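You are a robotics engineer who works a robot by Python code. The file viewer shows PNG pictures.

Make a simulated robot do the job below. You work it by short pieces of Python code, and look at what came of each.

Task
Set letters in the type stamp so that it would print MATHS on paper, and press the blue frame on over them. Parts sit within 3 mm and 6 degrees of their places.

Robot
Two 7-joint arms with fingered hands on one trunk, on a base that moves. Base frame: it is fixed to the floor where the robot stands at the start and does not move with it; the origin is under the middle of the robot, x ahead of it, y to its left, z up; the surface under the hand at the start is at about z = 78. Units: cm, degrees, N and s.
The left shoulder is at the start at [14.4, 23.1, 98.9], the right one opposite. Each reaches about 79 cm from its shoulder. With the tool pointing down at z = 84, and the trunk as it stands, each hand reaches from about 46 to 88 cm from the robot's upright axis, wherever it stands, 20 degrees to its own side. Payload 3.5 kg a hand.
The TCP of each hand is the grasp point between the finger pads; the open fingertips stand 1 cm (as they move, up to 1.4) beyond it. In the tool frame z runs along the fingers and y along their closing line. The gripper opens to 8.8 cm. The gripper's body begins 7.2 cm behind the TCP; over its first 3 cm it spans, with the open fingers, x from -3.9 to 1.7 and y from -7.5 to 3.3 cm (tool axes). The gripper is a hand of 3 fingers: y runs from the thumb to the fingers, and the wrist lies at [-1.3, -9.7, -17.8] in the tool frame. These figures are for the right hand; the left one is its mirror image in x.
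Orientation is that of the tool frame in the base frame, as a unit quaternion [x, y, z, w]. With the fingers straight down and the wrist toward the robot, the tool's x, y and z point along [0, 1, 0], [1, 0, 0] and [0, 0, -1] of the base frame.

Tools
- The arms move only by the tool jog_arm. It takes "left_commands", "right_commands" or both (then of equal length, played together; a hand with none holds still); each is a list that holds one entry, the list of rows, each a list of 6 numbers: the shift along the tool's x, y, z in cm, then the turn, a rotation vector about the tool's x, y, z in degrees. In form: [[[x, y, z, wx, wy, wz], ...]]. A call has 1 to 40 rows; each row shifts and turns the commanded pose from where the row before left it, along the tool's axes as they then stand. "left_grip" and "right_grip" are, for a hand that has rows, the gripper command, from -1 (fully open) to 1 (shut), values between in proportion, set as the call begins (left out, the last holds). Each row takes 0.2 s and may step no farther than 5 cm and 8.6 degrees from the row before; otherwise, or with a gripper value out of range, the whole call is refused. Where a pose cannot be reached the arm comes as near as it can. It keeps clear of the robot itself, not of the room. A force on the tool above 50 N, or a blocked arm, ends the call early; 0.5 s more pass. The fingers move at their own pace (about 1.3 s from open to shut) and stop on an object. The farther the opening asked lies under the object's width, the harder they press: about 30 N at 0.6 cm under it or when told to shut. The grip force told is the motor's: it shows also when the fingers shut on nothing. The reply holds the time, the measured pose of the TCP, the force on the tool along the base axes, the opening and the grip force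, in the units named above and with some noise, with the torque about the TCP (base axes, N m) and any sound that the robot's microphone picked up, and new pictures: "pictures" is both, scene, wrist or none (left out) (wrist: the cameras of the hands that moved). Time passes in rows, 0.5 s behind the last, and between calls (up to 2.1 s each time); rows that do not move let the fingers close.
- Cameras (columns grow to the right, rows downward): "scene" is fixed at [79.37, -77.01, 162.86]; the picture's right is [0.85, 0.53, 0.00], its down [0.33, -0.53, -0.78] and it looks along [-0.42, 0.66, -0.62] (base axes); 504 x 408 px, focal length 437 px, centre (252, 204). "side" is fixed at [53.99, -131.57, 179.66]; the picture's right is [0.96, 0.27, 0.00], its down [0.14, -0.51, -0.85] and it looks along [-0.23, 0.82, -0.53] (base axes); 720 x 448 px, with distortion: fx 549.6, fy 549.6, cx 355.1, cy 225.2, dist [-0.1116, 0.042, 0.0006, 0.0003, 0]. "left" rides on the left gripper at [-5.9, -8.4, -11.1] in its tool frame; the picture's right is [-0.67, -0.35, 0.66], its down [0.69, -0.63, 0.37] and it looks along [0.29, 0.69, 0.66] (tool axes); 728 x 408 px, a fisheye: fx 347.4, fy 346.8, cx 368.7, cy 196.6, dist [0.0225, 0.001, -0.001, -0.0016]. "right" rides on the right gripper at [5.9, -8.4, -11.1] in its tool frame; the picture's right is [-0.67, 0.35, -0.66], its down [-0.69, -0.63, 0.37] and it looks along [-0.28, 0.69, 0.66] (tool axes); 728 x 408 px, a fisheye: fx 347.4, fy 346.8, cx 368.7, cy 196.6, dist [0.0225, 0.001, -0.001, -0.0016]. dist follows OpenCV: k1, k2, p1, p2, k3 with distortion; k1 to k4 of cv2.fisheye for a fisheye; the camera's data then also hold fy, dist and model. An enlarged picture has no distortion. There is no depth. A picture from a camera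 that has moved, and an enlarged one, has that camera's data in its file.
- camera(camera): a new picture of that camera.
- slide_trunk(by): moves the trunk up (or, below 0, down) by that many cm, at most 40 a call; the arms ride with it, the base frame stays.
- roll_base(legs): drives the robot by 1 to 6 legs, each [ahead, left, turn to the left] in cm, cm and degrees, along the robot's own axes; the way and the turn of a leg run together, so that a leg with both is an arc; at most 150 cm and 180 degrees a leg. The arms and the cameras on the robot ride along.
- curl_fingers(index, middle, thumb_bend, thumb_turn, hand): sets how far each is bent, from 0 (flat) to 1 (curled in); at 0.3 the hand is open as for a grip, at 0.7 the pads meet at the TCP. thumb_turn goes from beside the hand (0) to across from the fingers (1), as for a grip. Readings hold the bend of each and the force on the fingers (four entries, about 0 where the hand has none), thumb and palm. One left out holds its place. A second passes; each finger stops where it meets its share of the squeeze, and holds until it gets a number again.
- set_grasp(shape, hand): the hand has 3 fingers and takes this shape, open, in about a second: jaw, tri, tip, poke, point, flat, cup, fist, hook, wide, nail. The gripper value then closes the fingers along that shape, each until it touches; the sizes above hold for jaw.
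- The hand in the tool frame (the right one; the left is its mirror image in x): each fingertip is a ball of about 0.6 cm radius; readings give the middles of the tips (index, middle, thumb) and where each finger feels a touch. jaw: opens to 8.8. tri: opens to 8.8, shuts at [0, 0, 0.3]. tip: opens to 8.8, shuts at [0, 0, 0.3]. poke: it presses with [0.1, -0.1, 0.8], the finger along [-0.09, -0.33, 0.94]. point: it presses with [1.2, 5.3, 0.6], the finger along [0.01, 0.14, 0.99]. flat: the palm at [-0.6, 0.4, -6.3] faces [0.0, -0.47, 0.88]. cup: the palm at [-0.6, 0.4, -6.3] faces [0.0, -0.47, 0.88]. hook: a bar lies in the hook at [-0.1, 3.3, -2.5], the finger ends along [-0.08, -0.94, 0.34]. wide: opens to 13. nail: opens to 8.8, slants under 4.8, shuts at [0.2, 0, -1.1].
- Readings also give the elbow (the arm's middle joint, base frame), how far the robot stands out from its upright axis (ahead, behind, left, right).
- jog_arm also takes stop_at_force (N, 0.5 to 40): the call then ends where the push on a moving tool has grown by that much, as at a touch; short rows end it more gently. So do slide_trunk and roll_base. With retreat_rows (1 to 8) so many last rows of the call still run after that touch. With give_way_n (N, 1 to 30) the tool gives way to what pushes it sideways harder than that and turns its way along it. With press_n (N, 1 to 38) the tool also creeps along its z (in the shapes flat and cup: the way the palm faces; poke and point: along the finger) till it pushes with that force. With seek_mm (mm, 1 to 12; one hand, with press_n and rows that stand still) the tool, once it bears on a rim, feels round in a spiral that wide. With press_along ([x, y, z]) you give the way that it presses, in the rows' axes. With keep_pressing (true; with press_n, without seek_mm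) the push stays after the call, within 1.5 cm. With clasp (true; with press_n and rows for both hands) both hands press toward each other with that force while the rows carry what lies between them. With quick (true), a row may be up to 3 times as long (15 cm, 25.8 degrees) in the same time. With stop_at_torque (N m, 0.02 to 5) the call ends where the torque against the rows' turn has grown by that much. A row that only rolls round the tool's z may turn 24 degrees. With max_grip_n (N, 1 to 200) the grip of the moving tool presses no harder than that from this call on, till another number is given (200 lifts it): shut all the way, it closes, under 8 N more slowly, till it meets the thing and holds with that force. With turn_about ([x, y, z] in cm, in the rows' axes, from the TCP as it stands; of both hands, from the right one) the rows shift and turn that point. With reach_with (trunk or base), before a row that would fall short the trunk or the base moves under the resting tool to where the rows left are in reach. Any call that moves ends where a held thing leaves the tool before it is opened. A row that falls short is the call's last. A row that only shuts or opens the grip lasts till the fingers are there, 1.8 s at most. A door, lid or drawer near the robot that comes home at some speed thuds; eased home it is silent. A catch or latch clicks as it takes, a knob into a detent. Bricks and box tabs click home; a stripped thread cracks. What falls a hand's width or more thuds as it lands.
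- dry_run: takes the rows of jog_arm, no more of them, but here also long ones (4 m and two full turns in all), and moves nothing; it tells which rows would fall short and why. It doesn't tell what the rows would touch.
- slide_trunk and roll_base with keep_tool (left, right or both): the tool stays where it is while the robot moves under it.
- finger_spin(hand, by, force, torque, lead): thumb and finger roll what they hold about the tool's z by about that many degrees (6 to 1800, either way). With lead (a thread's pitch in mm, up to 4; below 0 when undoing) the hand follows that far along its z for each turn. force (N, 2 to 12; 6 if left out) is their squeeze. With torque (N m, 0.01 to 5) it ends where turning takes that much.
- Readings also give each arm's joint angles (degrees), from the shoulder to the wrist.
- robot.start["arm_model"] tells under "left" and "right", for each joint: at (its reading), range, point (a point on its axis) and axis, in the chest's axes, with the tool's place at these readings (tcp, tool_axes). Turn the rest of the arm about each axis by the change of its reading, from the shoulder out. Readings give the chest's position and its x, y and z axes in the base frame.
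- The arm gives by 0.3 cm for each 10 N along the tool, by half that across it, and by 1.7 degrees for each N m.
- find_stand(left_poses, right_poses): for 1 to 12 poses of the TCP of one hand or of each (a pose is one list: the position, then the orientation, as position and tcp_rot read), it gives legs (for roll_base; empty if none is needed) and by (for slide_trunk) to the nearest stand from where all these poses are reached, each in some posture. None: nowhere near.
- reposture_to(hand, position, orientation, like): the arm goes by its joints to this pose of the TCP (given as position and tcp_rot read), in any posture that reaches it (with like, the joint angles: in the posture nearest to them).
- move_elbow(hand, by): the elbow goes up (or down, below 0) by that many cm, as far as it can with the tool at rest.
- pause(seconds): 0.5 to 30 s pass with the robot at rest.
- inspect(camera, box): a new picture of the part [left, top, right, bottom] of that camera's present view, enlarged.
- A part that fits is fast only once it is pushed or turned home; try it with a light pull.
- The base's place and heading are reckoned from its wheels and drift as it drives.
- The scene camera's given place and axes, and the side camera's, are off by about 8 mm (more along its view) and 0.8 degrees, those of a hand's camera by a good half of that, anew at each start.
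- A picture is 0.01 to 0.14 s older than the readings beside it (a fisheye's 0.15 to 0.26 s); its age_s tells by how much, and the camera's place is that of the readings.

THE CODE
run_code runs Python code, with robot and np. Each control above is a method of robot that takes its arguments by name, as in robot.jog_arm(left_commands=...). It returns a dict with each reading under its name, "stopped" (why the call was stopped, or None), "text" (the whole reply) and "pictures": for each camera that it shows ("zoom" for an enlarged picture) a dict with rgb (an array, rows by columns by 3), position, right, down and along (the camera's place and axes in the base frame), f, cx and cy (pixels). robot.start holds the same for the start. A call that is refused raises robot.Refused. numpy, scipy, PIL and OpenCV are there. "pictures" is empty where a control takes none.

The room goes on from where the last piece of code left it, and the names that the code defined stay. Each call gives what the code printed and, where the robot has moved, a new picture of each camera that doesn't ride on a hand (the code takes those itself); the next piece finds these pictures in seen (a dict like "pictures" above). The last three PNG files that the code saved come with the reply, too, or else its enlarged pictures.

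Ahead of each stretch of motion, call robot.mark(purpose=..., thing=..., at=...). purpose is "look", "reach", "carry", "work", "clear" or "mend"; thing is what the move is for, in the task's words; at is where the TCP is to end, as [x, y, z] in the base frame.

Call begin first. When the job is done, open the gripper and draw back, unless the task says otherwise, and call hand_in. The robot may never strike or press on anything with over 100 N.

Request:
begin()

```text
The code runs in /workdir/runs/start0.
t: 0.0
left_position: [51.17, 22.86, 112.16]
left_tcp_rot: [0.707, 0.707, 0.001, -0.001]
left_force: [0.1, 0.3, -0.1]
left_wrist_torque: [0.03, -0.04, 0.02]
left_grip_width: 8.76
left_grasp_force: 0.0
left_shape: jaw
left_bend: [0.3, 0.3, 0.3, 0.97]
left_finger forces: [0.0, 0.1, 0.0, 0.0, 0.1, 0.1]
left_fingertips: [[-0.53, 4.79, 0.15], [0.97, 5.02, 0.24], [-0.02, -4.95, 0.08]]
left_joint angles: [132.6, 81.1, -54.4, 102.9, 143.8, -134.0, 102.9]
left_elbow: [30.9, 44.76, 112.83]
right_position: [50.97, -22.52, 113.83]
right_tcp_rot: [0.707, 0.707, -0.001, -0.001]
right_force: [-0.1, 0.7, 0.5]
right_wrist_torque: [-0.01, -0.03, 0.0]
right_grip_width: 8.75
right_grasp_force: 0.0
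right_shape: jaw
right_bend: [0.3, 0.3, 0.3, 0.97]
right_finger forces: [0.1, 0.0, 0.1, 0.0, 0.1, 0.0]
right_fingertips: [[0.51, 4.89, 0.19], [-0.92, 5.04, 0.35], [0.0, -5.0, 0.1]]
right_joint angles: [146.6, 82.4, -71.0, 100.5, -125.3, 125.6, -172.4]
right_elbow: [28.59, -44.3, 115.47]
trunk travel left (down, up): [-7.5, 38.0]
robot x, y, heading: [-0.04, 0.09, -0.2]
stands out: [57.6, 24.4, 51.6, 50.8]
chest position: [8.62, -0.0, 97.87]
chest axes: [[0.9281, 0.0, -0.3723], [0.0, 1.0, 0.0], [0.3723, 0.0, 0.9281]]
at 0 s; pictures: scene, side
```

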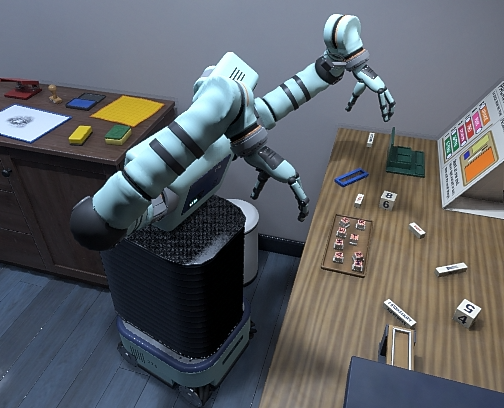

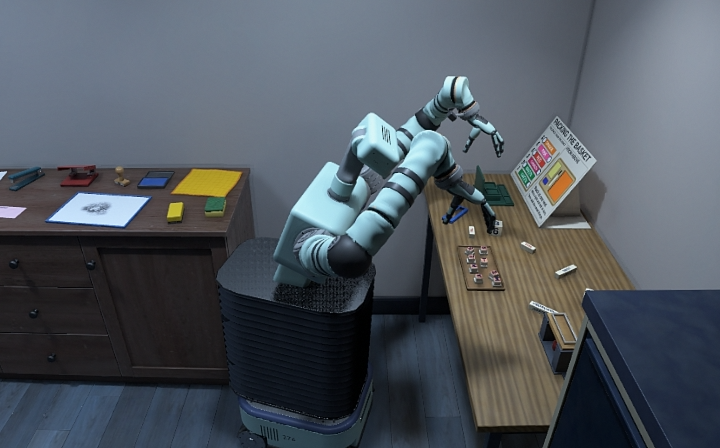

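```python
from PIL import Image
import json
print(robot.start.keys())
def save(p,name):
    Image.fromarray(np.asarray(p['rgb']).astype(np.uint8)).save(name)
def info(p):
    return {k:(v if k!='rgb' else np.asarray(v).shape) for k,v in p.items()}
for k,p in robot.start['pictures'].items(): print(k,info(p))
z1=robot.inspect(camera='scene',box=[310,205,390,285])['pictures']['zoom']
z2=robot.inspect(camera='scene',box=[325,115,435,205])['pictures']['zoom']
print(info(z1))
save(z1,'a.png');save(z2,'b.png')
print(robot.start['arm_model'])
```

```text
dict_keys(['stopped', 'text', 't', 'left_position', 'left_tcp_rot', 'left_force', 'left_wrist_torque', 'left_grip_width', 'left_grasp_force', 'left_shape', 'left_bend', 'left_finger forces', 'left_fingertips', 'left_joint angles', 'left_elbow', 'right_position', 'right_tcp_rot', 'right_force', 'right_wrist_torque', 'right_grip_width', 'right_grasp_force', 'right_shape', 'right_bend', 'right_finger forces', 'right_fingertips', 'right_joint angles', 'right_elbow', 'trunk travel left (down, up)', 'robot x, y, heading', 'stands out', 'chest position', 'chest axes', 'pictures', 'arm_model'])
scene {'position': array([ 79.37, -77.01, 162.86]), 'right': array([0.8452, 0.5344, 0.    ]), 'down': array([ 0.333 , -0.5266, -0.7822]), 'along': array([-0.418 ,  0.6611, -0.6231]), 'f': 437.4, 'cx': 252.0, 'cy': 204.0, 'age_s': 0.044, 'rgb': (408, 504, 3)}
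right {'position': array([ 42.54, -16.85, 124.75]), 'right': array([ 0.3493, -0.6702,  0.6547]), 'down': array([-0.6293, -0.6855, -0.3661]), 'along': array([ 0.6943, -0.2841, -0.6612]), 'f': 347.4, 'cx': 368.7, 'cy': 196.6, 'fy': 346.8, 'dist': array([ 0.0225,  0.001 , -0.001 , -0.0016]), 'model': 'fisheye', 'age_s': 0.229, 'rgb': (408, 728, 3)}
left {'position': array([ 42.71,  16.95, 123.2 ]), 'right': array([-0.3497, -0.6698, -0.655 ]), 'down': array([-0.6304,  0.6854, -0.3644]), 'along': array([ 0.693 ,  0.2855, -0.6619]), 'f': 347.4, 'cx': 368.7, 'cy': 196.6, 'fy': 346.8, 'dist': array([ 0.0225,  0.001 , -0.001 , -0.0016]), 'model': 'fisheye', 'age_s': 0.177, 'rgb': (408, 728, 3)}
side {'position': array([  53.99, -131.57,  179.66]), 'right': array([0.9642, 0.2652, 0.    ]), 'down': array([ 0.1402, -0.5096, -0.8489]), 'along': array([-0.2251,  0.8185, -0.5286]), 'f': 549.6, 'cx': 355.1, 'cy': 225.2, 'fy': 549.6, 'dist': array([-0.1116,  0.042 ,  0.0006,  0.0003,  0.    ]), 'model': 'radial', 'age_s': 0.028, 'rgb': (448, 720, 3)}
{'position': array([ 79.37, -77.01, 162.86]), 'right': array([0.8452, 0.5344, 0.    ]), 'down': array([ 0.333 , -0.5266, -0.7822]), 'along': array([-0.418 ,  0.6611, -0.6231]), 'f': 2230.8, 'cx': -247.8, 'cy': -5.1, 'age_s': 0.044, 'rgb': (408, 504, 3)}
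{'left': {'at': [132.62, 81.05, -54.44, 102.85, 143.85, -134.03, 102.89], 'range': [[-66.0, 170.0], [-23.0, 147.0], [-147.0, 147.0], [2.0, 144.0], [-164.0, 164.0], [-164.0, 164.0], [-172.0, 172.0]], 'point': [[3.53, 17.3, 0.0], [4.98, 23.05, 3.2], [7.88, 30.0, 8.18], [15.07, 44.45, 22.05], [16.66, 39.17, 29.9], [17.92, 24.18, 42.22], [22.64, 24.19, 39.39]], 'axis': [[0.0014, -0.9553, -0.2955], [-0.6804, -0.2175, 0.6999], [-0.3216, -0.7695, -0.5518], [0.9365, -0.1723, -0.3055], [-0.065, 0.7708, -0.6338], [-0.8634, 0.1926, -0.4664], [-0.8575, -0.0007, 0.5146]], 'slides': [False, False, False, False, False, False, False], 'tcp': [33.57, 22.93, 29.37], 'tool_axes': [[-0.0007, 1.0, 0.0001], [0.927, 0.0006, 0.3751], [0.3751, 0.0004, -0.927]]}, 'right': {'at': [146.56, 82.41, -71.0, 100.48, -125.35, 125.58, -172.43], 'range': [[-66.0, 170.0], [-23.0, 147.0], [-147.0, 147.0], [2.0, 144.0], [-164.0, 164.0], [-164.0, 164.0], [-172.0, 172.0]], 'point': [[3.53, -17.3, 0.0], [4.61, -22.96, 3.49], [6.67, -29.87, 8.94], [12.05, -44.11, 23.8], [14.21, -38.89, 31.55], [17.19, -23.89, 43.55], [21.91, -23.89, 40.72]], 'axis': [[-0.0013, -0.9553, 0.2955], [0.8368, -0.1628, -0.5227], [0.2282, -0.764, 0.6035], [-0.9532, -0.0492, 0.2982], [0.1533, 0.7716, 0.6174], [0.3702, 0.8586, -0.3547], [0.8574, 0.0002, -0.5146]], 'slides': [False, False, False, False, False, False, False], 'tcp': [32.84, -22.61, 30.7], 'tool_axes': [[0.0, 1.0, 0.0005], [0.927, -0.0002, 0.375], [0.375, 0.0005, -0.927]]}}
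at 0 s; pictures: a.png, b.png
```

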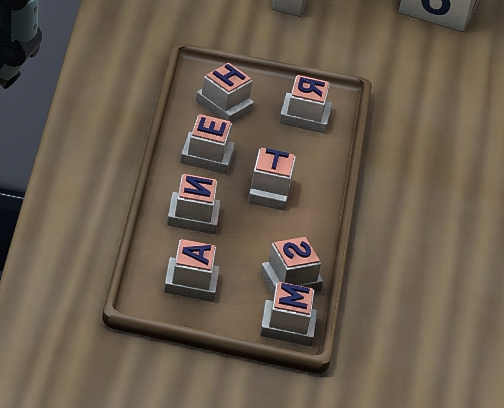

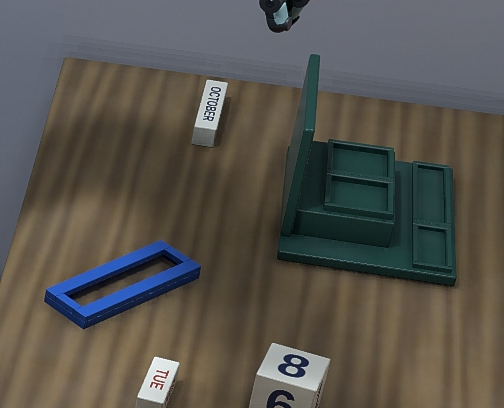

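```python
z3=robot.inspect(camera='scene',box=[360,305,440,385])['pictures']['zoom']
z4=robot.inspect(camera='side',box=[515,295,605,385])['pictures']['zoom']
save(z3,'a.png');save(z4,'b.png')
im=np.vstack([robot.start['pictures']['left']['rgb'],robot.start['pictures']['right']['rgb']])
Image.fromarray(im).save('c.png')
```

```text
at 0 s; pictures: a.png, b.png, c.png
```

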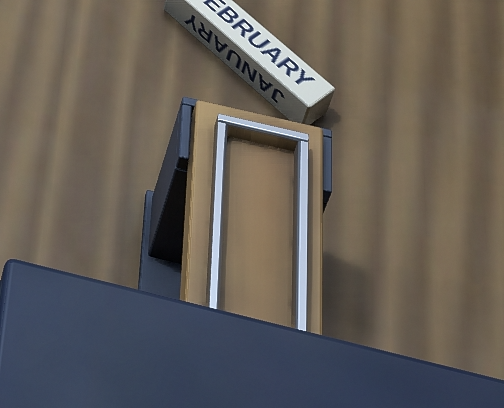

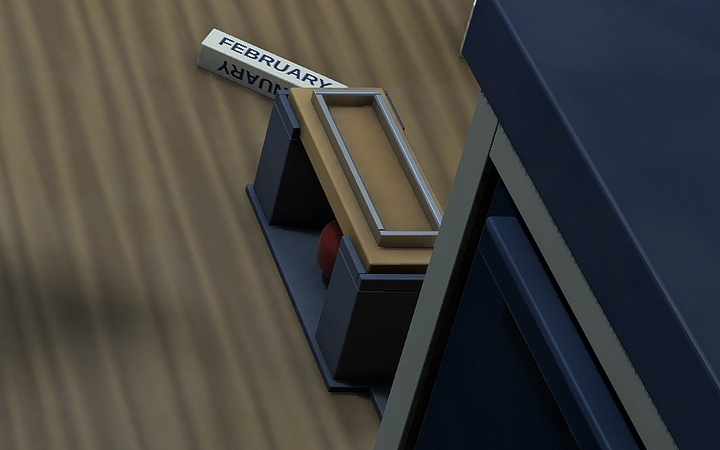

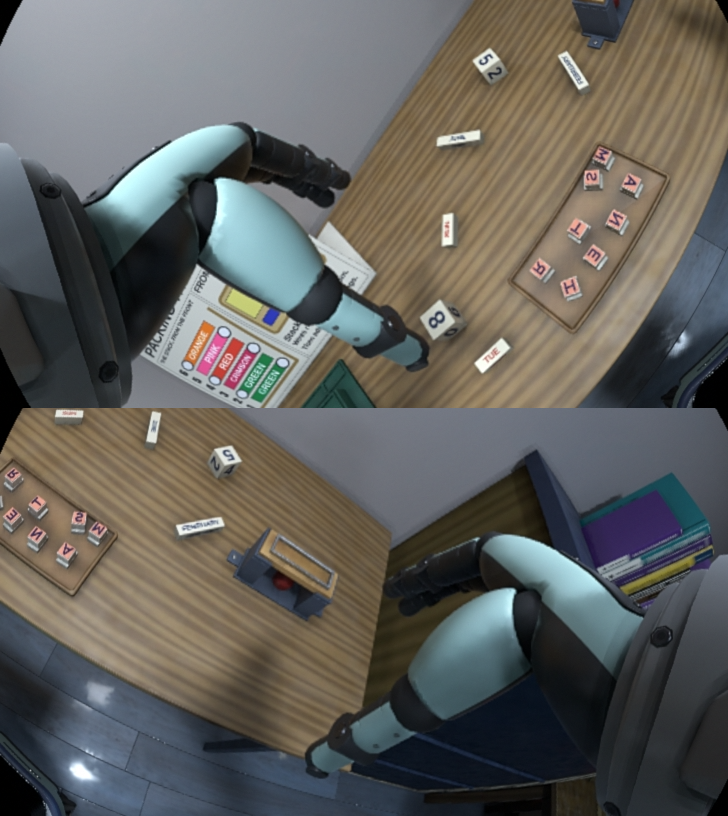

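```python
import cv2
from scipy.spatial.transform import Rotation as Rot
from scipy.optimize import least_squares
def ray(p,u,v):
    m=p.get('model')
    f=p['f'];fy=p.get('fy',f)
    if m=='fisheye':
        K=np.array([[f,0,p['cx']],[0,fy,p['cy']],[0,0,1.]])
        x,y=cv2.fisheye.undistortPoints(np.array([[[u,v]]],float),K,np.array(p['dist'],float))[0,0]
    elif m=='radial':
        K=np.array([[f,0,p['cx']],[0,fy,p['cy']],[0,0,1.]])
        x,y=cv2.undistortPoints(np.array([[[u,v]]],float),K,np.array(p['dist'],float))[0,0]
    else:
        x=(u-p['cx'])/f;y=(v-p['cy'])/fy
    d=x*np.array(p['right'])+y*np.array(p['down'])+np.array(p['along'])
    return np.array(p['position'],float),d/np.linalg.norm(d)
def onz(p,u,v,z):
    o,d=ray(p,u,v);return o+d*(z-o[2])/d[2]
def proj(p,X):
    X=np.atleast_2d(np.array(X,float))-np.array(p['position'])
    c=np.stack([X@np.array(p['right']),X@np.array(p['down']),X@np.array(p['along'])],1)
    m=p.get('model');f=p['f'];fy=p.get('fy',f)
    K=np.array([[f,0,p['cx']],[0,fy,p['cy']],[0,0,1.]])
    if m=='fisheye':
        r=np.hypot(c[:,0],c[:,1]);th=np.arctan2(r,c[:,2]);k=p['dist']
        td=th*(1+k[0]*th**2+k[1]*th**4+k[2]*th**6+k[3]*th**8)
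        return np.stack([p['cx']+f*td*c[:,0]/r,p['cy']+fy*td*c[:,1]/r],1)
    if m=='radial':
        return cv2.projectPoints(c,np.zeros(3),np.zeros(3),K,np.array(p['dist'],float))[0][:,0]
    return np.stack([p['cx']+f*c[:,0]/c[:,2],p['cy']+fy*c[:,1]/c[:,2]],1)
def tri(obs):
    A=np.zeros((3,3));b=np.zeros(3);rs=[]
    for p,u,v in obs:
        o,d=ray(p,u,v);M=np.eye(3)-np.outer(d,d);A+=M;b+=M@o;rs.append((o,M))
    X=np.linalg.solve(A,b)
    return X,[round(float(np.linalg.norm(M@(X-o))),2) for o,M in rs]
np.set_printoptions(precision=2,suppress=True,linewidth=160)
def zoom(cam,box): return robot.inspect(camera=cam,box=[int(b) for b in box])['pictures']['zoom']
z5=zoom('right',[215,105,355,225])
z6=zoom('left',[500,135,680,335])
z7=zoom('right',[0,45,130,190])
save(z5,'a.png');save(z6,'b.png');save(z7,'c.png')
print(info(z5),info(z6),info(z7))
```

```text
{'position': array([ 42.54, -16.85, 124.75]), 'right': array([ 0.35, -0.67,  0.65]), 'down': array([-0.63, -0.69, -0.37]), 'along': array([ 0.69, -0.28, -0.66]), 'f': 1642.6, 'cx': 792.5, 'cy': 528.7, 'age_s': 0.229, 'rgb': (728, 728, 3)} {'position': array([ 42.71,  16.95, 123.2 ]), 'right': array([-0.35, -0.67, -0.66]), 'down': array([-0.63,  0.69, -0.36]), 'along': array([ 0.69,  0.29, -0.66]), 'f': 797.6, 'cx': -316.9, 'cy': 228.4, 'age_s': 0.177, 'rgb': (728, 728, 3)} {'position': array([ 42.54, -16.85, 124.75]), 'right': array([ 0.35, -0.67,  0.65]), 'down': array([-0.63, -0.69, -0.37]), 'along': array([ 0.69, -0.28, -0.66]), 'f': 343.1, 'cx': 735.5, 'cy': 735.5, 'age_s': 0.229, 'rgb': (728, 728, 3)}
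at 0 s; pictures: a.png, b.png, c.png
```

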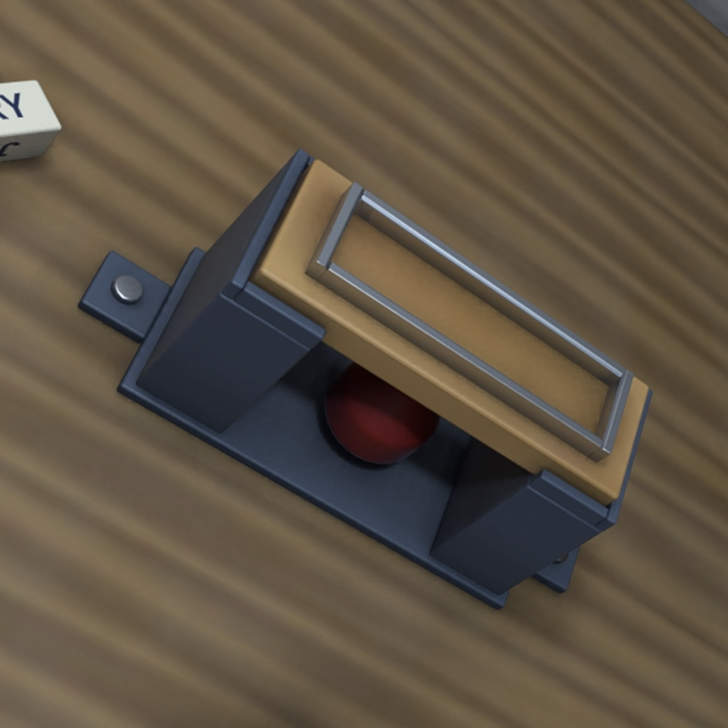

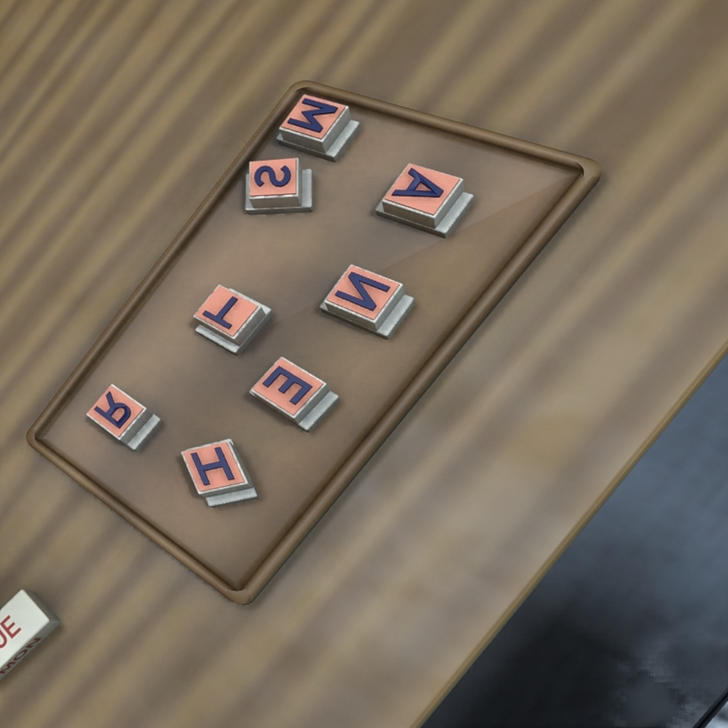

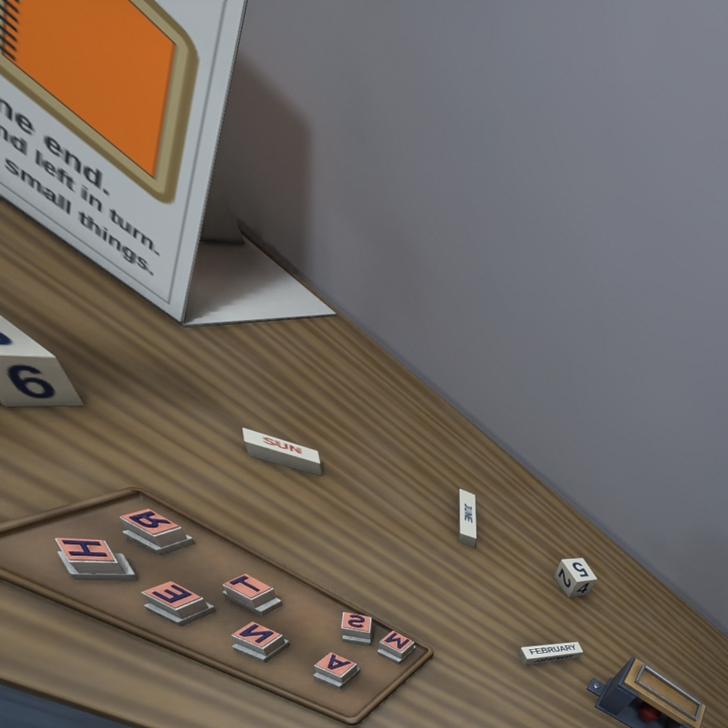

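```python
L1=dict(H=(230,76),R=(311,86),E=(212,127),T=(276,161),N=(199,188),A=(196,253),S=(295,251),M=(294,297))
L6=dict(M=(314,116),S=(273,177),A=(420,185),N=(362,291),T=(221,309),E=(287,385),R=(114,410),H=(214,466))
L7=dict(H=(85,549),R=(149,521),E=(167,593),T=(246,586),N=(256,633),A=(335,663),S=(356,619),M=(397,639))
for k in L1:
    print(k,tri([(z1,*L1[k]),(z6,*L6[k]),(z7,*L7[k])]),tri([(z6,*L6[k]),(z7,*L7[k])]))
# stamp rail outer top corners
print('far-left/near robot',tri([(z3,217,115),(z4,313,90),(z5,312,258)]))
print('left/far from robot',tri([(z3,309,133),(z4,381,89),(z5,355,183)]))
print('right/near',tri([(z4,379,236),(z5,607,450)]))
print(onz(z5,607,450,87),onz(z5,634,375,87),onz(z5,312,258,87),onz(z5,355,183,87))
for u,v in [(45,293),(163,241),(200,265),(85,319)]: print('frame',onz(z2,u,v,79))
for u,v in [(103,318),(328,367),(371,80),(179,44)]: print('tray',onz(z1,u,v,78.5))
s1=zoom('side',[450,235,515,300]); s2=zoom('side',[435,195,485,240])
save(s1,'a.png');save(s2,'b.png')
s3=zoom('scene',[328,155,378,197]);save(s3,'c.png')
```

```text
H (array([51.82, 18.1 , 81.18]), [0.7, 0.53, 0.34]) (array([52.32, 18.5 , 80.45]), [0.05, 0.05])
R (array([56.02, 19.54, 81.33]), [0.69, 0.59, 0.36]) (array([56.66, 20.05, 80.4 ]), [0.09, 0.09])
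E (array([52.65, 13.63, 81.17]), [0.7, 0.57, 0.22]) (array([53.11, 13.93, 80.62]), [0.14, 0.14])
T (array([56.68, 12.94, 81.11]), [0.73, 0.69, 0.3]) (array([57.33, 13.3 , 80.23]), [0.2, 0.2])
N (array([53.99,  8.8 , 81.08]), [0.71, 0.53, 0.31]) (array([54.5 ,  9.05, 80.46]), [0.05, 0.05])
A (array([55.86,  4.09, 81.2 ]), [0.72, 0.6, 0.28]) (array([56.43,  4.27, 80.51]), [0.11, 0.11])
S (array([60.11,  7.04, 81.25]), [0.77, 0.54, 0.42]) (array([60.77,  7.31, 80.59]), [0.03, 0.03])
M (array([61.21,  3.88, 81.22]), [0.67, 0.49, 0.38]) (array([61.84,  4.06, 80.55]), [0.03, 0.03])
far-left/near robot (array([ 74.83, -15.84,  87.38]), [0.06, 0.44, 0.43])
left/far from robot (array([ 78.16, -15.02,  87.56]), [0.18, 0.39, 0.26])
right/near (array([ 77.74, -26.13,  87.23]), [0.48, 0.48])
[ 78.58 -26.09  87.  ] [ 81.9  -25.34  87.  ] [ 75.69 -15.66  87.  ] [ 79.05 -14.93  87.  ]
frame [39.22 37.46 79.  ]
frame [43.98 48.5  79.  ]
frame [47.49 46.95 79.  ]
frame [42.97 36.02 79.  ]
tray [52.24 -0.39 78.5 ]
tray [63.22  2.61 78.5 ]
tray [57.3  24.96 78.5 ]
tray [46.57 22.03 78.5 ]
at 0 s; pictures: a.png, b.png, c.png
```

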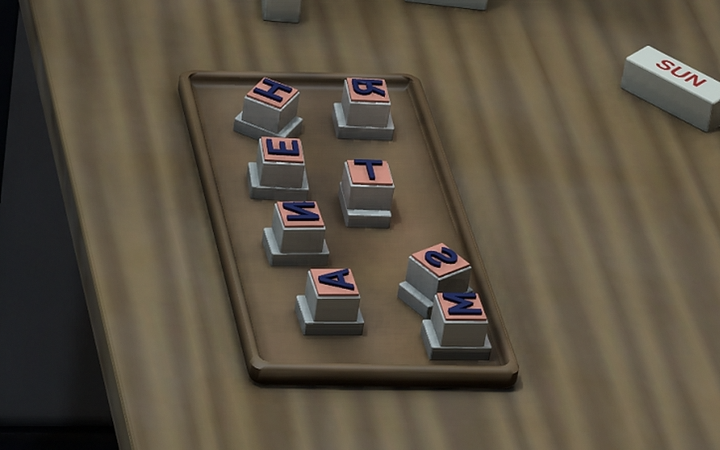

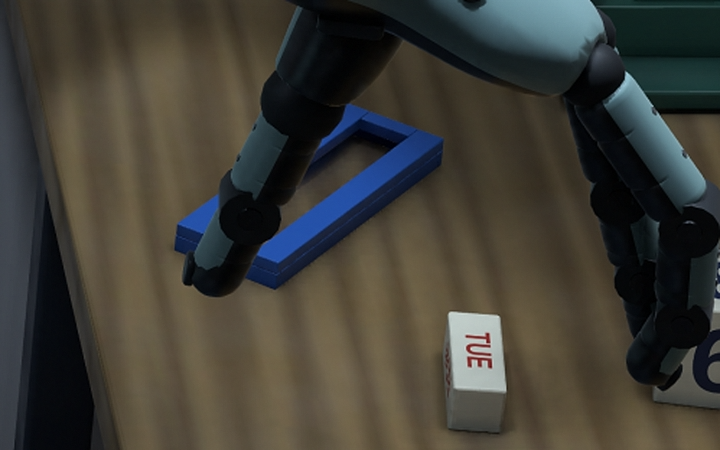

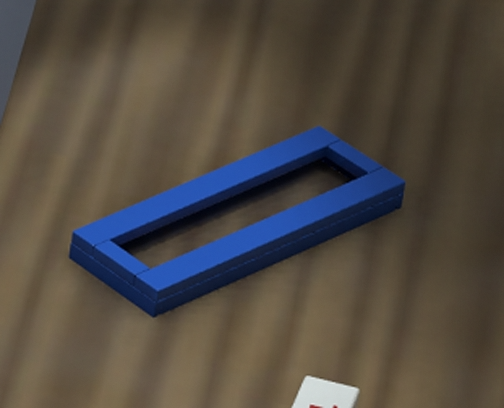

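```python
def topdown(p,c,half,z,scale=60,yaw=0):
    # image up = +x (rotated by yaw), image left = +y
    hx,hy=(half,half) if np.isscalar(half) else half
    H=int(2*hx*scale);W=int(2*hy*scale)
    vv,uu=np.mgrid[0:H,0:W]
    a=hx-(vv+.5)/scale;b=hy-(uu+.5)/scale
    cs,sn=np.cos(np.radians(yaw)),np.sin(np.radians(yaw))
    X=np.stack([c[0]+a*cs-b*sn,c[1]+a*sn+b*cs,np.full(a.shape,z)],-1).reshape(-1,3)
    uv=proj(p,X).reshape(H,W,2).astype(np.float32)
    return cv2.remap(np.asarray(p['rgb']),uv[...,0],uv[...,1],cv2.INTER_CUBIC)
def zoom_at(cam,p,X,half):
    u,v=proj(p,X)[0]
    H,W=p['rgb'].shape[:2]
    return zoom(cam,[max(0,u-half),max(0,v-half),min(W,u+half),min(H,v+half)])
PL=robot.start['pictures']['left'];PR=robot.start['pictures']['right']
LP={k:tri([(z6,*L6[k]),(z7,*L7[k])])[0] for k in L6}
zl1=zoom_at('left',PL,[59,5,80.5],50); zl2=zoom_at('left',PL,[55,16,80.5],55)
t1=topdown(zl1,[59,6],(6,6),80.5,60);t2=topdown(zl2,[55,16],(6,6),80.5,60)
Image.fromarray(np.hstack([t2,t1])).save('a.png')
zs=zoom_at('right',PR,[78,-20.5,87.3],50)
Image.fromarray(topdown(zs,[78.5,-20.5],(5,9),87.3,60)).save('b.png');save(zs,'c.png')
```

```text
at 0 s; pictures: a.png, b.png, c.png
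```

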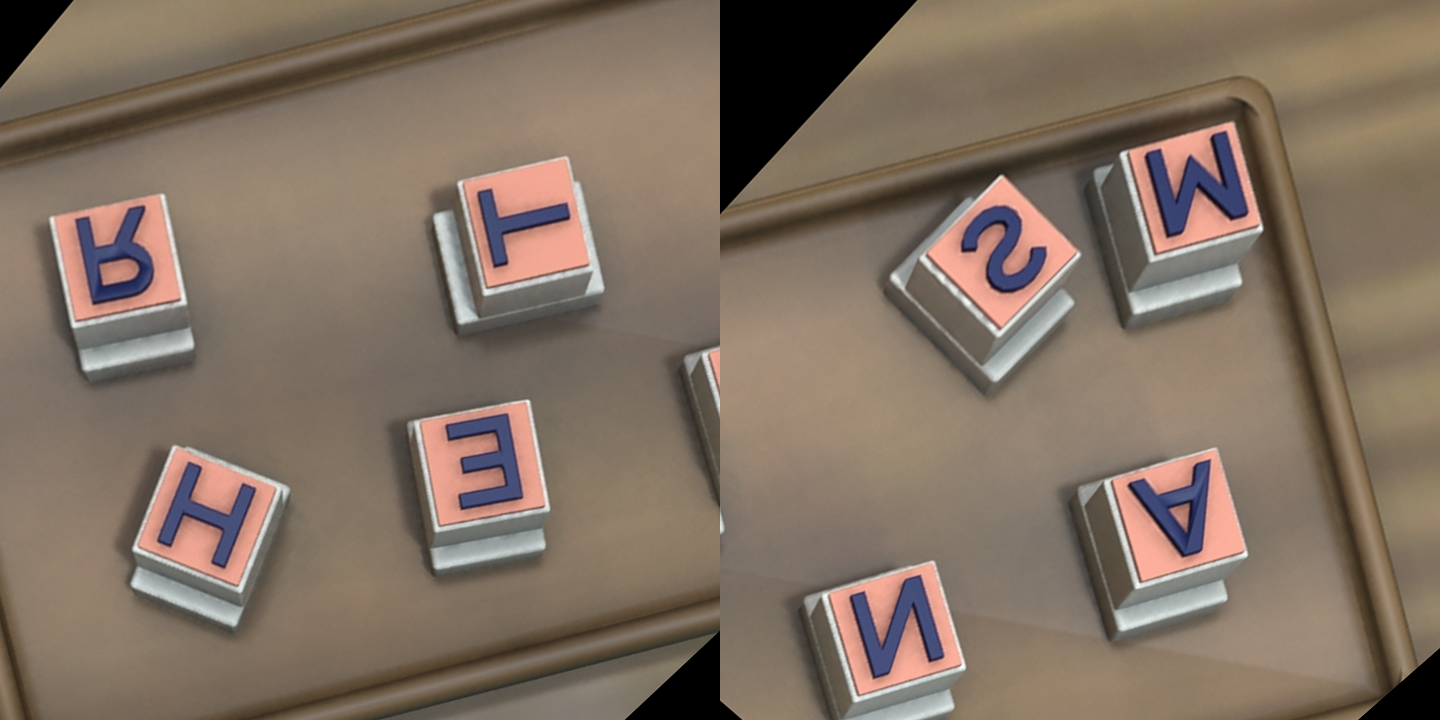

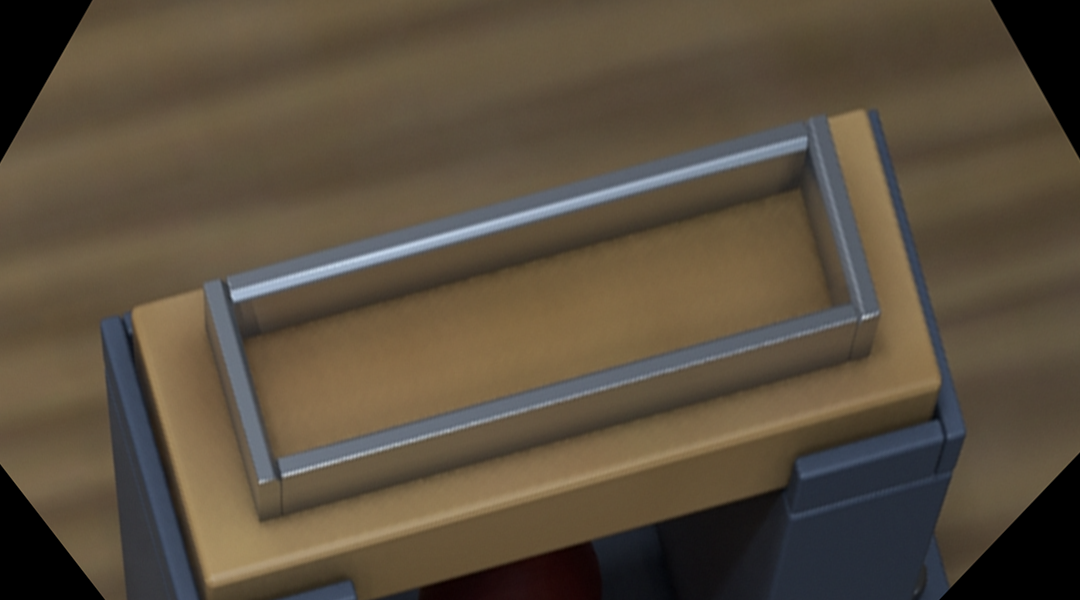

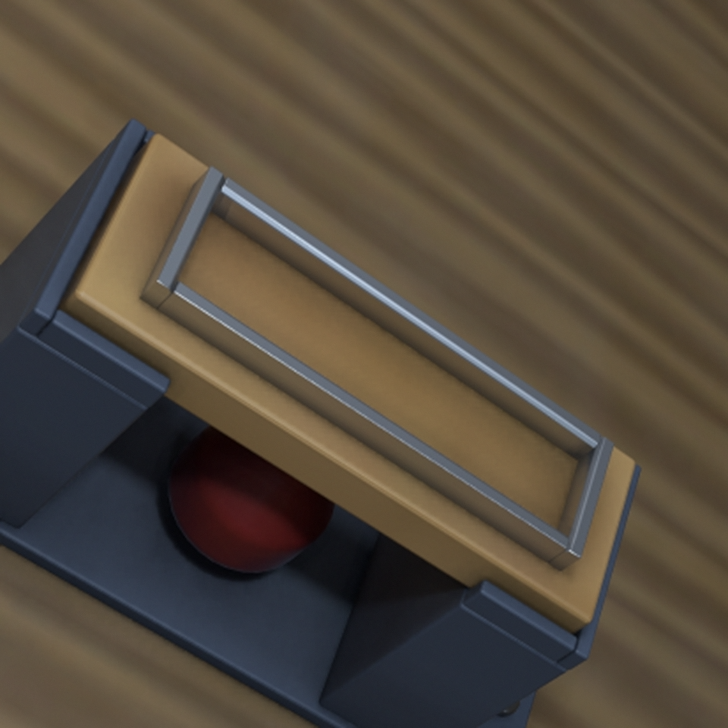

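```python
PS=robot.start['pictures']['scene'];PD=robot.start['pictures']['side']
print('table',onz(PS,337,128,78),onz(PS,262,405,78),onz(PD,426,180,78),onz(PD,480,428,78))
print('cab corner top',tri([(PS,351,357),(PD,585,291)]))
print('cab (right cam) table side',onz(PR,392,535-408,78),onz(PR,358,755-408,78))
zc=zoom('scene',[90,170,290,408]);save(zc,'a.png')
zc2=zoom('side',[200,200,500,448]);save(zc2,'b.png')
Image.fromarray(PR['rgb']).resize((1456,816)).save('c.png')
def Rdown(yaw):
    c,s=np.cos(np.radians(yaw)),np.sin(np.radians(yaw))
    return np.array([[-s,c,0],[c,s,0],[0,0,-1.]]).T
def quat(R): return Rot.from_matrix(R).as_quat().tolist()
def pose(p,yaw): return [float(x) for x in p]+quat(Rdown(yaw))
tests={'M':([61.8,4,80],14),'A':([56.4,4.3,80],14),'T-77':([57.3,13.3,80],-77),'T103':([57.3,13.3,80],103),'T13':([57.3,13.3,80],13),'H':([52.3,18.5,80],-22),'S':([60.8,7.3,80],45),'stamp':([78.3,-20.5,88],15.8),'stamp106':([78.3,-20.5,88],105.8),'stamp-74':([78.3,-20.5,88],-74),'frame':([43.5,42.5,78.6],-23)}
for k,(p,y) in tests.items():
    for h in ['right','left']:
        try:
            r=robot.find_stand(**{h+'_poses':[pose(p,y)]})
            print(k,h,r['text'].replace('\n',' | ')[:200])
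        except Exception as e: print(k,h,'err',e)
```

```text
table [25.09 72.17 78.  ] [ 58.15 -39.76  78.  ] [29.17 66.8  78.  ] [ 60.12 -49.07  78.  ]
cab corner top (array([ 73.81, -47.2 , 118.25]), [0.09, 0.09])
cab (right cam) table side [115.5  -33.25  78.  ] [ 64.11 -48.6   78.  ]
M right legs: [] | by: 0.0
M left legs: [] | by: 0.0
A right legs: [] | by: 0.0
A left legs: [] | by: 0.0
T-77 right legs: [[7.5, 7.5, 0.0], [0.0, 0.0, 15.0]] | by: 0.0
T-77 left legs: [] | by: 0.0
T103 right legs: [[0.0, 0.0, 15.0]] | by: 0.0
T103 left legs: [[0.0, -7.5, 0.0]] | by: 0.0
T13 right legs: [] | by: 0.0
T13 left legs: [] | by: 0.0
H right legs: [[0.0, 0.0, 15.0]] | by: 0.0
H left legs: [] | by: 0.0
S right legs: [] | by: 0.0
S left legs: [] | by: 0.0
stamp right legs: [[15.0, 0.0, 0.0]] | by: 0.0
stamp left legs: [[22.5, -15.0, 0.0]] | by: 0.0
stamp106 right legs: [[22.5, 0.0, 0.0]] | by: 0.0
stamp106 left legs: [[30.0, -22.5, 0.0]] | by: 0.0
stamp-74 right legs: [[15.0, 0.0, 0.0]] | by: 0.0
stamp-74 left legs: [[22.5, -15.0, 0.0]] | by: 0.0
frame right legs: [[15.0, 0.0, 0.0], [0.0, 0.0, 60.0]] | by: 0.0
frame left legs: [] | by: 0.0
at 0 s; pictures: scene, side, a.png, b.png, c.png
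```

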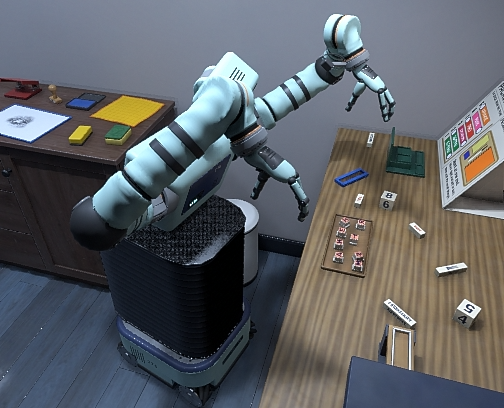

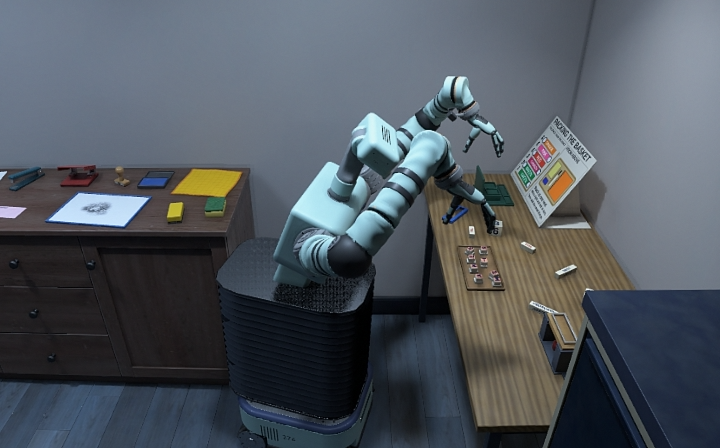

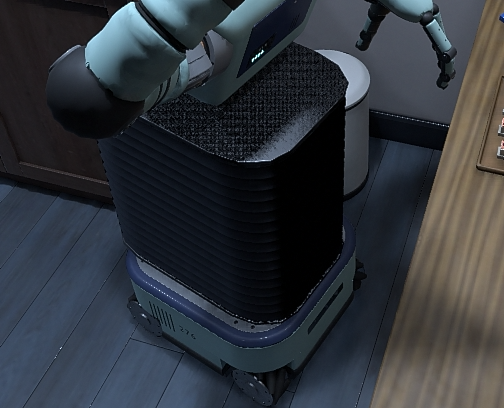

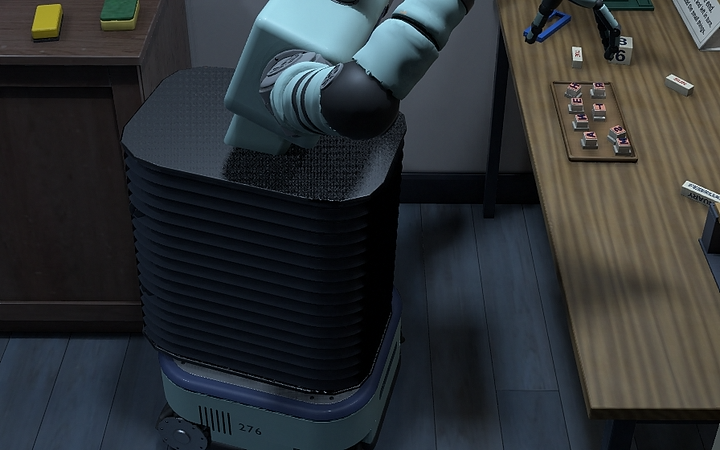

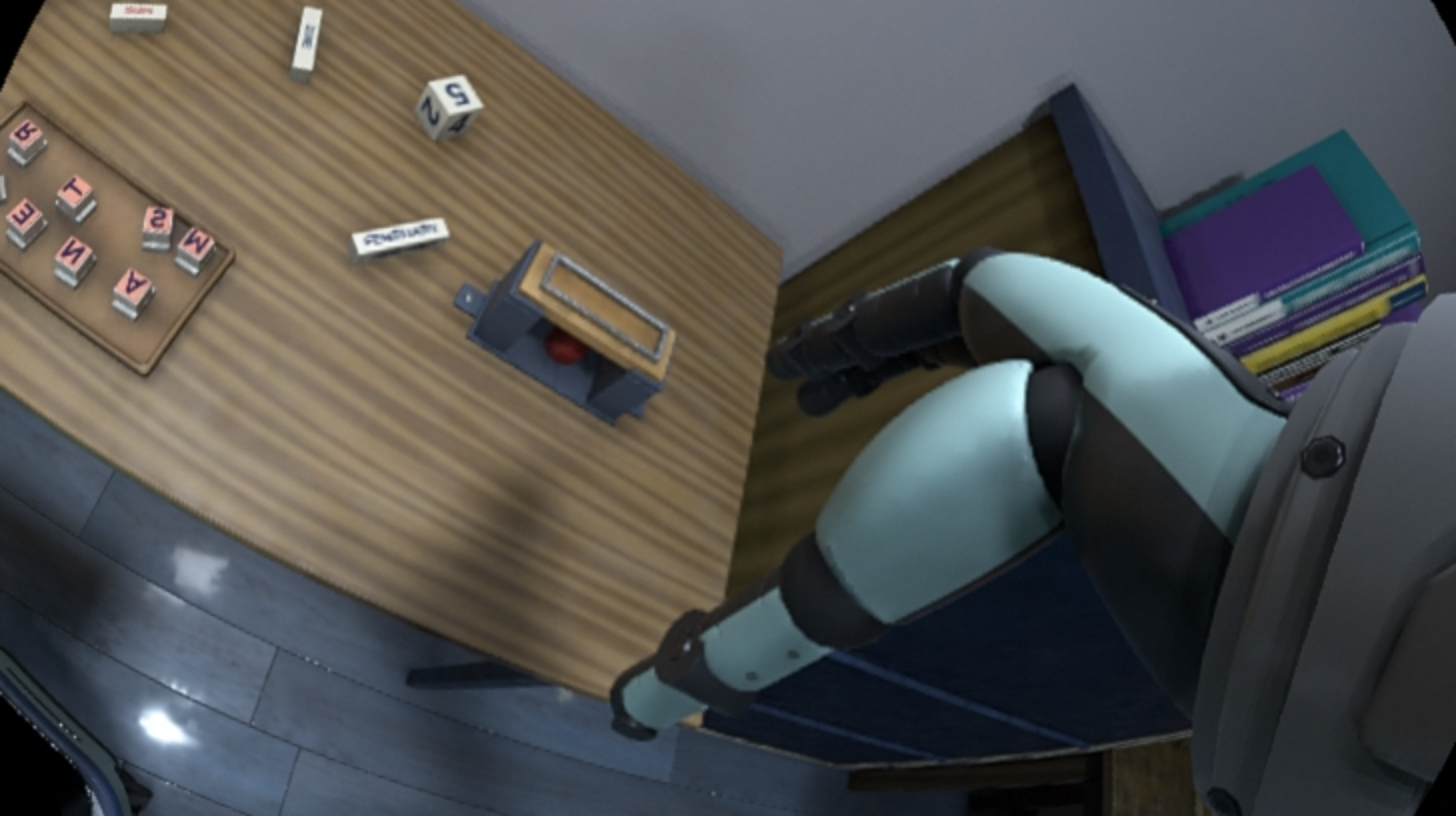

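```python
AM=robot.start['arm_model']
CH0=np.array(robot.start['chest position']);CA0=np.array(robot.start['chest axes']).T
def rodr(a,t):
    K=np.array([[0,-a[2],a[1]],[a[2],0,-a[0]],[-a[1],a[0],0]]);return np.eye(3)+np.sin(t)*K+(1-np.cos(t))*K@K
MOD={}
for h in AM:
    m=AM[h];ax=np.array(m['axis']);ax/=np.linalg.norm(ax,axis=1)[:,None]
    U,_,V=np.linalg.svd(np.array(m['tool_axes']).T)
    MOD[h]=dict(at=np.array(m['at']),rg=np.array(m['range']),pt=np.array(m['point']),ax=ax,tcp=np.array(m['tcp']),R=U@V)
def fk(h,q):
    m=MOD[h];R=np.eye(3);t=np.zeros(3);P=[];A=[]
    for i in range(7):
        P.append(R@m['pt'][i]+t);A.append(R@m['ax'][i])
        Ri=rodr(m['ax'][i],np.radians(q[i]-m['at'][i]));ti=m['pt'][i]-Ri@m['pt'][i]
        t=R@ti+t;R=R@Ri
    p=R@m['tcp']+t;P=np.array(P);A=np.array(A)
    J=np.vstack([np.cross(A,p-P).T,A.T*20])
    return p,R@m['R'],J,P
def ik(h,p,R,q0,it=60,marg=2):
    q=np.array(q0,float);m=MOD[h];lo=m['rg'][:,0]+marg;hi=m['rg'][:,1]-marg
    for _ in range(it):
        pp,RR,J,P=fk(h,q)
        e=np.r_[p-pp,20*Rot.from_matrix(R@RR.T).as_rotvec()]
        if np.linalg.norm(e)<0.02:break
        if np.linalg.norm(e)>8:e*=8/np.linalg.norm(e)
        free=np.ones(7)
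        for _2 in range(3):
            Jf=J*free
            dq=np.degrees(Jf.T@np.linalg.solve(Jf@Jf.T+1.0*np.eye(6),e))
            bad=((q+dq>hi)&(dq>0)|(q+dq<lo)&(dq<0))&(free>0)
            if not bad.any():break
            free[bad]=0
        q=np.clip(q+dq,lo,hi)
    pp,RR,J,P=fk(h,q)
    return q,np.linalg.norm(np.r_[p-pp,20*Rot.from_matrix(R@RR.T).as_rotvec()]),P,np.linalg.svd(J)[1][-1]
def Rz(a): return rodr([0,0,1],np.radians(a))
def tochest(stand,p,R,dz=0):
    B=Rz(stand[2]);pb=B.T@(np.array(p,float)-[stand[0],stand[1],dz])
    return CA0.T@(pb-CH0),CA0.T@B.T@R
def fromchest(stand,P,dz=0):
    return (Rz(stand[2])@(CA0@P.T+CH0[:,None])).T+[stand[0],stand[1],dz]
def path(h,stand,wps,q0=None,dz=0,verbose=True):
    q=MOD[h]['at'].copy() if q0 is None else q0
    pp,RR,_,_=fk(h,q);cur=fromchest(stand,pp[None],dz)[0];Rb=Rz(stand[2])@CA0@RR;cy=np.degrees(np.arctan2(Rb[1,1],Rb[0,1]))
    out=[]
    for name,p,y in wps:
        n=int(max(np.linalg.norm(np.array(p)-cur)/6,abs(y-cy)/12))+1;worst=0
        for i in range(1,n+1):
            pi=cur+(np.array(p)-cur)*i/n;yi=cy+(y-cy)*i/n
            q,e,P,s=ik(h,*tochest(stand,pi,Rdown(yi),dz),q,it=15);worst=max(worst,e)
        cur=np.array(p,float);cy=y
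        el=fromchest(stand,P[[3,5]],dz)
        out.append((name,worst,s))
        if verbose: print(f'{name:8s} err {e:.1f} worst {worst:.1f} s {s:.1f}',np.round(q),'elb',np.round(el[0]),'wr',np.round(el[1]))
    return out
def tb(a,b): return [a*.959-b*.282,a*.282+b*.959]
ST=([78.3,-20.5,89],15.8)
seq=[('M',*tests['M']),('st',*ST),('A',*tests['A']),('st',*ST),('T',*tests['T-77']),('st',*ST),('H',*tests['H']),('st',*ST),('S',*tests['S']),('st',*ST),('fr',*tests['frame']),('st',*ST)]
for h,stand in [('right',[0,0,0]),('right',tb(10,-5)+[16]),('right',tb(12,5)+[30]),('left',tb(14,-35)+[16]),('left',tb(12,-25)+[0])]:
    print(h,np.round(stand));path(h,stand,seq)
```

```text
right [0 0 0]
M        err 0.0 worst 0.0 s 8.9 [ 110.   36.  -78.   92. -147.   86. -133.] elb [ 45. -27. 100.] wr [53.  0. 98.]
st       err 2.9 worst 2.9 s 5.5 [ 120.   58.  -93.   67. -107.   56. -165.] elb [ 41. -36. 106.] wr [ 66. -23. 105.]
A        err 0.0 worst 0.0 s 7.9 [ 128.   38.  -99.  104. -136.   73. -109.] elb [ 43. -26. 108.] wr [47.  1. 98.]
st       err 5.5 worst 5.5 s 4.5 [ 137.   55. -127.   63.  -75.   42. -168.] elb [ 39. -34. 112.] wr [ 67. -26. 108.]
T        err 1.1 worst 1.1 s 1.3 [ 137.  -18. -145.   22.  -79.  122.  -94.] elb [ 35.  -1. 101.] wr [53. 21. 98.]
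st       err 3.0 worst 3.0 s 5.1 [ 124.   58. -102.   68. -101.   51. -163.] elb [ 40. -36. 108.] wr [ 66. -23. 105.]
H        err 0.0 worst 0.0 s 6.5 [ 141.   -1. -106.   66. -115.   94.  -92.] elb [ 37.  -5. 108.] wr [43. 21. 98.]
st       err 11.0 worst 11.0 s 5.6 [ 117.   63.  -84.   61. -116.   63. -168.] elb [ 40. -39. 106.] wr [ 67. -29. 109.]
S        err 0.0 worst 2.1 s 4.7 [ 129.   36. -105.   88. -104.   41. -148.] elb [ 43. -25. 108.] wr [55. -0. 98.]
st       err 9.6 worst 9.6 s 4.3 [ 140.   55. -133.   60.  -69.   39. -170.] elb [ 39. -34. 113.] wr [ 67. -29. 110.]
fr       err 18.8 worst 18.8 s 4.7 [ 158.  -15. -141.   50.  -15.   47. -117.] elb [ 30.   0. 110.] wr [ 46.  22. 101.]
st       err 10.9 worst 14.0 s 5.5 [ 119.   62.  -87.   60. -113.   62. -169.] elb [ 40. -38. 107.] wr [ 67. -29. 110.]
right [11. -2. 16.]
M        err 0.0 worst 0.0 s 9.3 [ 110.   58.  -82.  131. -157.  105. -111.] elb [ 61. -27. 103.] wr [53.  0. 98.]
st       err 0.0 worst 0.0 s 7.9 [ 103.  100.  -73.  108. -116.   71. -160.] elb [ 48. -44. 106.] wr [ 69. -24. 107.]
A        err 0.0 worst 0.0 s 8.9 [ 113.   53.  -83.  138. -160.  115. -105.] elb [ 61. -24. 103.] wr [47.  1. 98.]
st       err 0.0 worst 0.0 s 8.0 [ 101.  100.  -71.  108. -117.   71. -161.] elb [ 49. -44. 106.] wr [ 69. -24. 107.]
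T        err 0.0 worst 0.0 s 8.2 [ 121.   18.  -86.   82. -148.  158.  -69.] elb [ 58.  -6. 102.] wr [54. 22. 98.]
st       err 0.0 worst 0.0 s 7.9 [ 106.  100.  -76.  108. -116.   70. -160.] elb [ 48. -44. 106.] wr [ 69. -24. 107.]
H        err 0.0 worst 0.0 s 10.6 [ 125.   15.  -85.   98. -153.  138.  -87.] elb [ 56.  -4. 104.] wr [43. 21. 98.]
st       err 0.0 worst 0.0 s 7.9 [ 103.  100.  -73.  108. -116.   71. -160.] elb [ 48. -44. 106.] wr [ 69. -24. 107.]
S        err 0.0 worst 0.0 s 8.2 [ 106.   61.  -78.  129. -145.   80. -131.] elb [ 60. -28. 101.] wr [55. -0. 98.]
st       err 0.0 worst 0.0 s 7.9 [ 103.  100.  -73.  108. -116.   71. -160.] elb [ 48. -44. 106.] wr [ 69. -24. 107.]
fr       err 8.8 worst 8.8 s 5.1 [ 151.  -14. -105.   55.  -91.   89.  -77.] elb [ 41.   7. 109.] wr [ 38.  34. 100.]
st       err 0.0 worst 4.7 s 5.9 [ 163.   94. -144.  107. -105.   53. -154.] elb [ 47. -42. 112.] wr [ 69. -24. 107.]
right [10.  8. 30.]
M        err 3.3 worst 3.3 s 3.9 [  29.   90.    0.  141. -147.  103. -137.] elb [ 54. -28.  96.] wr [57.  1. 99.]
st       err 4.4 worst 4.4 s 6.6 [ -63.   85.   81.  110. -119.   58. -159.] elb [ 41. -35. 105.] wr [ 66. -21. 104.]
A        err 7.2 worst 7.2 s 9.4 [ -64.  121.   87.  135. -131.   91. -121.] elb [ 56. -23. 107.] wr [ 56.   5. 100.]
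st       err 4.6 worst 5.5 s 6.5 [ -64.   85.   82.  111. -119.   57. -158.] elb [ 41. -35. 105.] wr [ 66. -21. 104.]
T        err 7.7 worst 7.7 s 10.4 [ -61.  136.   89.  129. -122.  121.  -43.] elb [ 59. -16. 107.] wr [ 55.  12. 101.]
st       err 4.9 worst 4.9 s 7.5 [ -46.   84.   72.  111. -125.   67. -162.] elb [ 42. -35. 102.] wr [ 66. -21. 104.]
H        err 10.2 worst 10.2 s 9.7 [ -41.  135.   71.  142. -132.  100.  -66.] elb [ 57. -16. 111.] wr [ 49.  10. 101.]
st       err 3.5 worst 4.8 s 6.8 [ -64.   86.   83.  108. -115.   59. -165.] elb [ 41. -35. 105.] wr [ 67. -22. 105.]
S        err 1.1 worst 2.4 s 6.2 [ -62.  111.   78.  139. -129.   57. -138.] elb [ 52. -27. 106.] wr [56. -0. 98.]
st       err 3.7 worst 3.7 s 6.8 [ -63.   86.   82.  108. -115.   59. -164.] elb [ 41. -35. 105.] wr [ 67. -22. 105.]
fr       err 30.8 worst 30.8 s 9.4 [ -43.  141.   76.  142. -133.   98.  -58.] elb [ 58. -13. 111.] wr [ 47.  11. 101.]
st       err 6.2 worst 25.3 s 8.1 [ -34.   83.   64.  112. -133.   73. -160.] elb [ 43. -35.  99.] wr [ 66. -20. 103.]
left [ 23. -30.  16.]
M        err 2.0 worst 2.0 s 5.5 [  48.   44.   -5.  139.  115. -161.  118.] elb [41. 18. 78.] wr [55.  4. 98.]
st       err 0.0 worst 0.0 s 5.4 [  97.   16.  -41.   97.  106. -161.  141.] elb [60.  1. 91.] wr [ 69. -22. 107.]
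A        err 7.2 worst 7.2 s 7.7 [  47.   52.   -0.  134.  128. -157.  115.] elb [39. 21. 81.] wr [ 56.   8. 100.]
st       err 0.0 worst 5.6 s 5.5 [  97.   16.  -41.   97.  105. -161.  141.] elb [60.  1. 92.] wr [ 69. -22. 107.]
T        err 0.0 worst 0.0 s 10.9 [  36.   55.   18.  112.  159. -146.    6.] elb [33. 22. 81.] wr [56. 23. 98.]
st       err 0.0 worst 0.0 s 7.7 [ 105.   24.  -53.   98.  102. -140.  134.] elb [60.  4. 97.] wr [ 69. -22. 107.]
H        err 0.0 worst 0.0 s 11.3 [  20.   44.   44.  129.  133. -141.   37.] elb [26. 19. 76.] wr [44. 23. 98.]
st       err 0.0 worst 0.0 s 8.1 [ 107.   25.  -55.   98.  102. -137.  133.] elb [60.  4. 98.] wr [ 69. -22. 107.]
S        err 1.3 worst 1.3 s 4.4 [  60.   69.  -27.  141.  118. -156.  161.] elb [40. 25. 89.] wr [55.  2. 98.]
st       err 0.0 worst 0.0 s 5.4 [  97.   16.  -41.   97.  106. -161.  141.] elb [60.  1. 92.] wr [ 69. -22. 107.]
fr       err 0.0 worst 0.0 s 8.8 [  25.   59.   62.   72.  140. -162.    4.] elb [27. 24. 82.] wr [35. 47. 96.]
st       err 0.0 worst 0.0 s 7.7 [ 105.   24.  -53.   98.  102. -140.  134.] elb [60.  4. 97.] wr [ 69. -22. 107.]
left [ 19. -21.   0.]
M        err 3.5 worst 3.5 s 5.5 [  49.   59.  -10.  142.  123. -161.  142.] elb [47. 26. 84.] wr [57.  3. 99.]
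st       err 0.0 worst 1.4 s 5.9 [  99.   26.  -44.   94.  111. -162.  152.] elb [63.  3. 94.] wr [ 69. -22. 107.]
A        err 11.1 worst 11.1 s 5.5 [  79.   67.  -50.  135.  131. -156.  167.] elb [54. 24. 93.] wr [60. -4. 97.]
st       err 0.0 worst 7.5 s 6.0 [ 100.   26.  -45.   94.  110. -161.  151.] elb [63.  3. 94.] wr [ 69. -22. 107.]
T        err 0.0 worst 0.0 s 12.6 [  23.   49.   35.  126.  160. -150.   22.] elb [36. 26. 77.] wr [56. 23. 98.]
st       err 0.0 worst 0.0 s 7.3 [ 105.   31.  -53.   95.  107. -146.  145.] elb [63.  5. 97.] wr [ 69. -22. 107.]
H        err 0.0 worst 4.6 s 5.7 [-63.  70.  72. 141. 107. -49.  10.] elb [ 16.  30. 103.] wr [44. 23. 98.]
st       err 14.6 worst 14.6 s 6.2 [-34. 141.  69. 121.  87. -55. 116.] elb [ 48.  21. 113.] wr [ 62.  -3. 106.]
S        err 2.2 worst 11.2 s 7.5 [ -53.  131.   74.  137.  107. -111.  161.] elb [ 46.  26. 108.] wr [56.  1. 98.]
st       err 15.9 worst 15.9 s 6.2 [-51. 137.  81. 123.  76. -55. 117.] elb [ 49.  24. 109.] wr [ 62.  -1. 103.]
fr       err 0.0 worst 11.4 s 8.0 [-53.  61.  65.  93. 147. -81. -42.] elb [13. 29. 98.] wr [35. 47. 96.]
st       err 13.4 worst 13.4 s 7.0 [-37. 144.  75. 118.  92. -63. 116.] elb [ 49.  20. 113.] wr [ 62.  -5. 107.]
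at 0 s; pictures: none, as the robot has not moved
```

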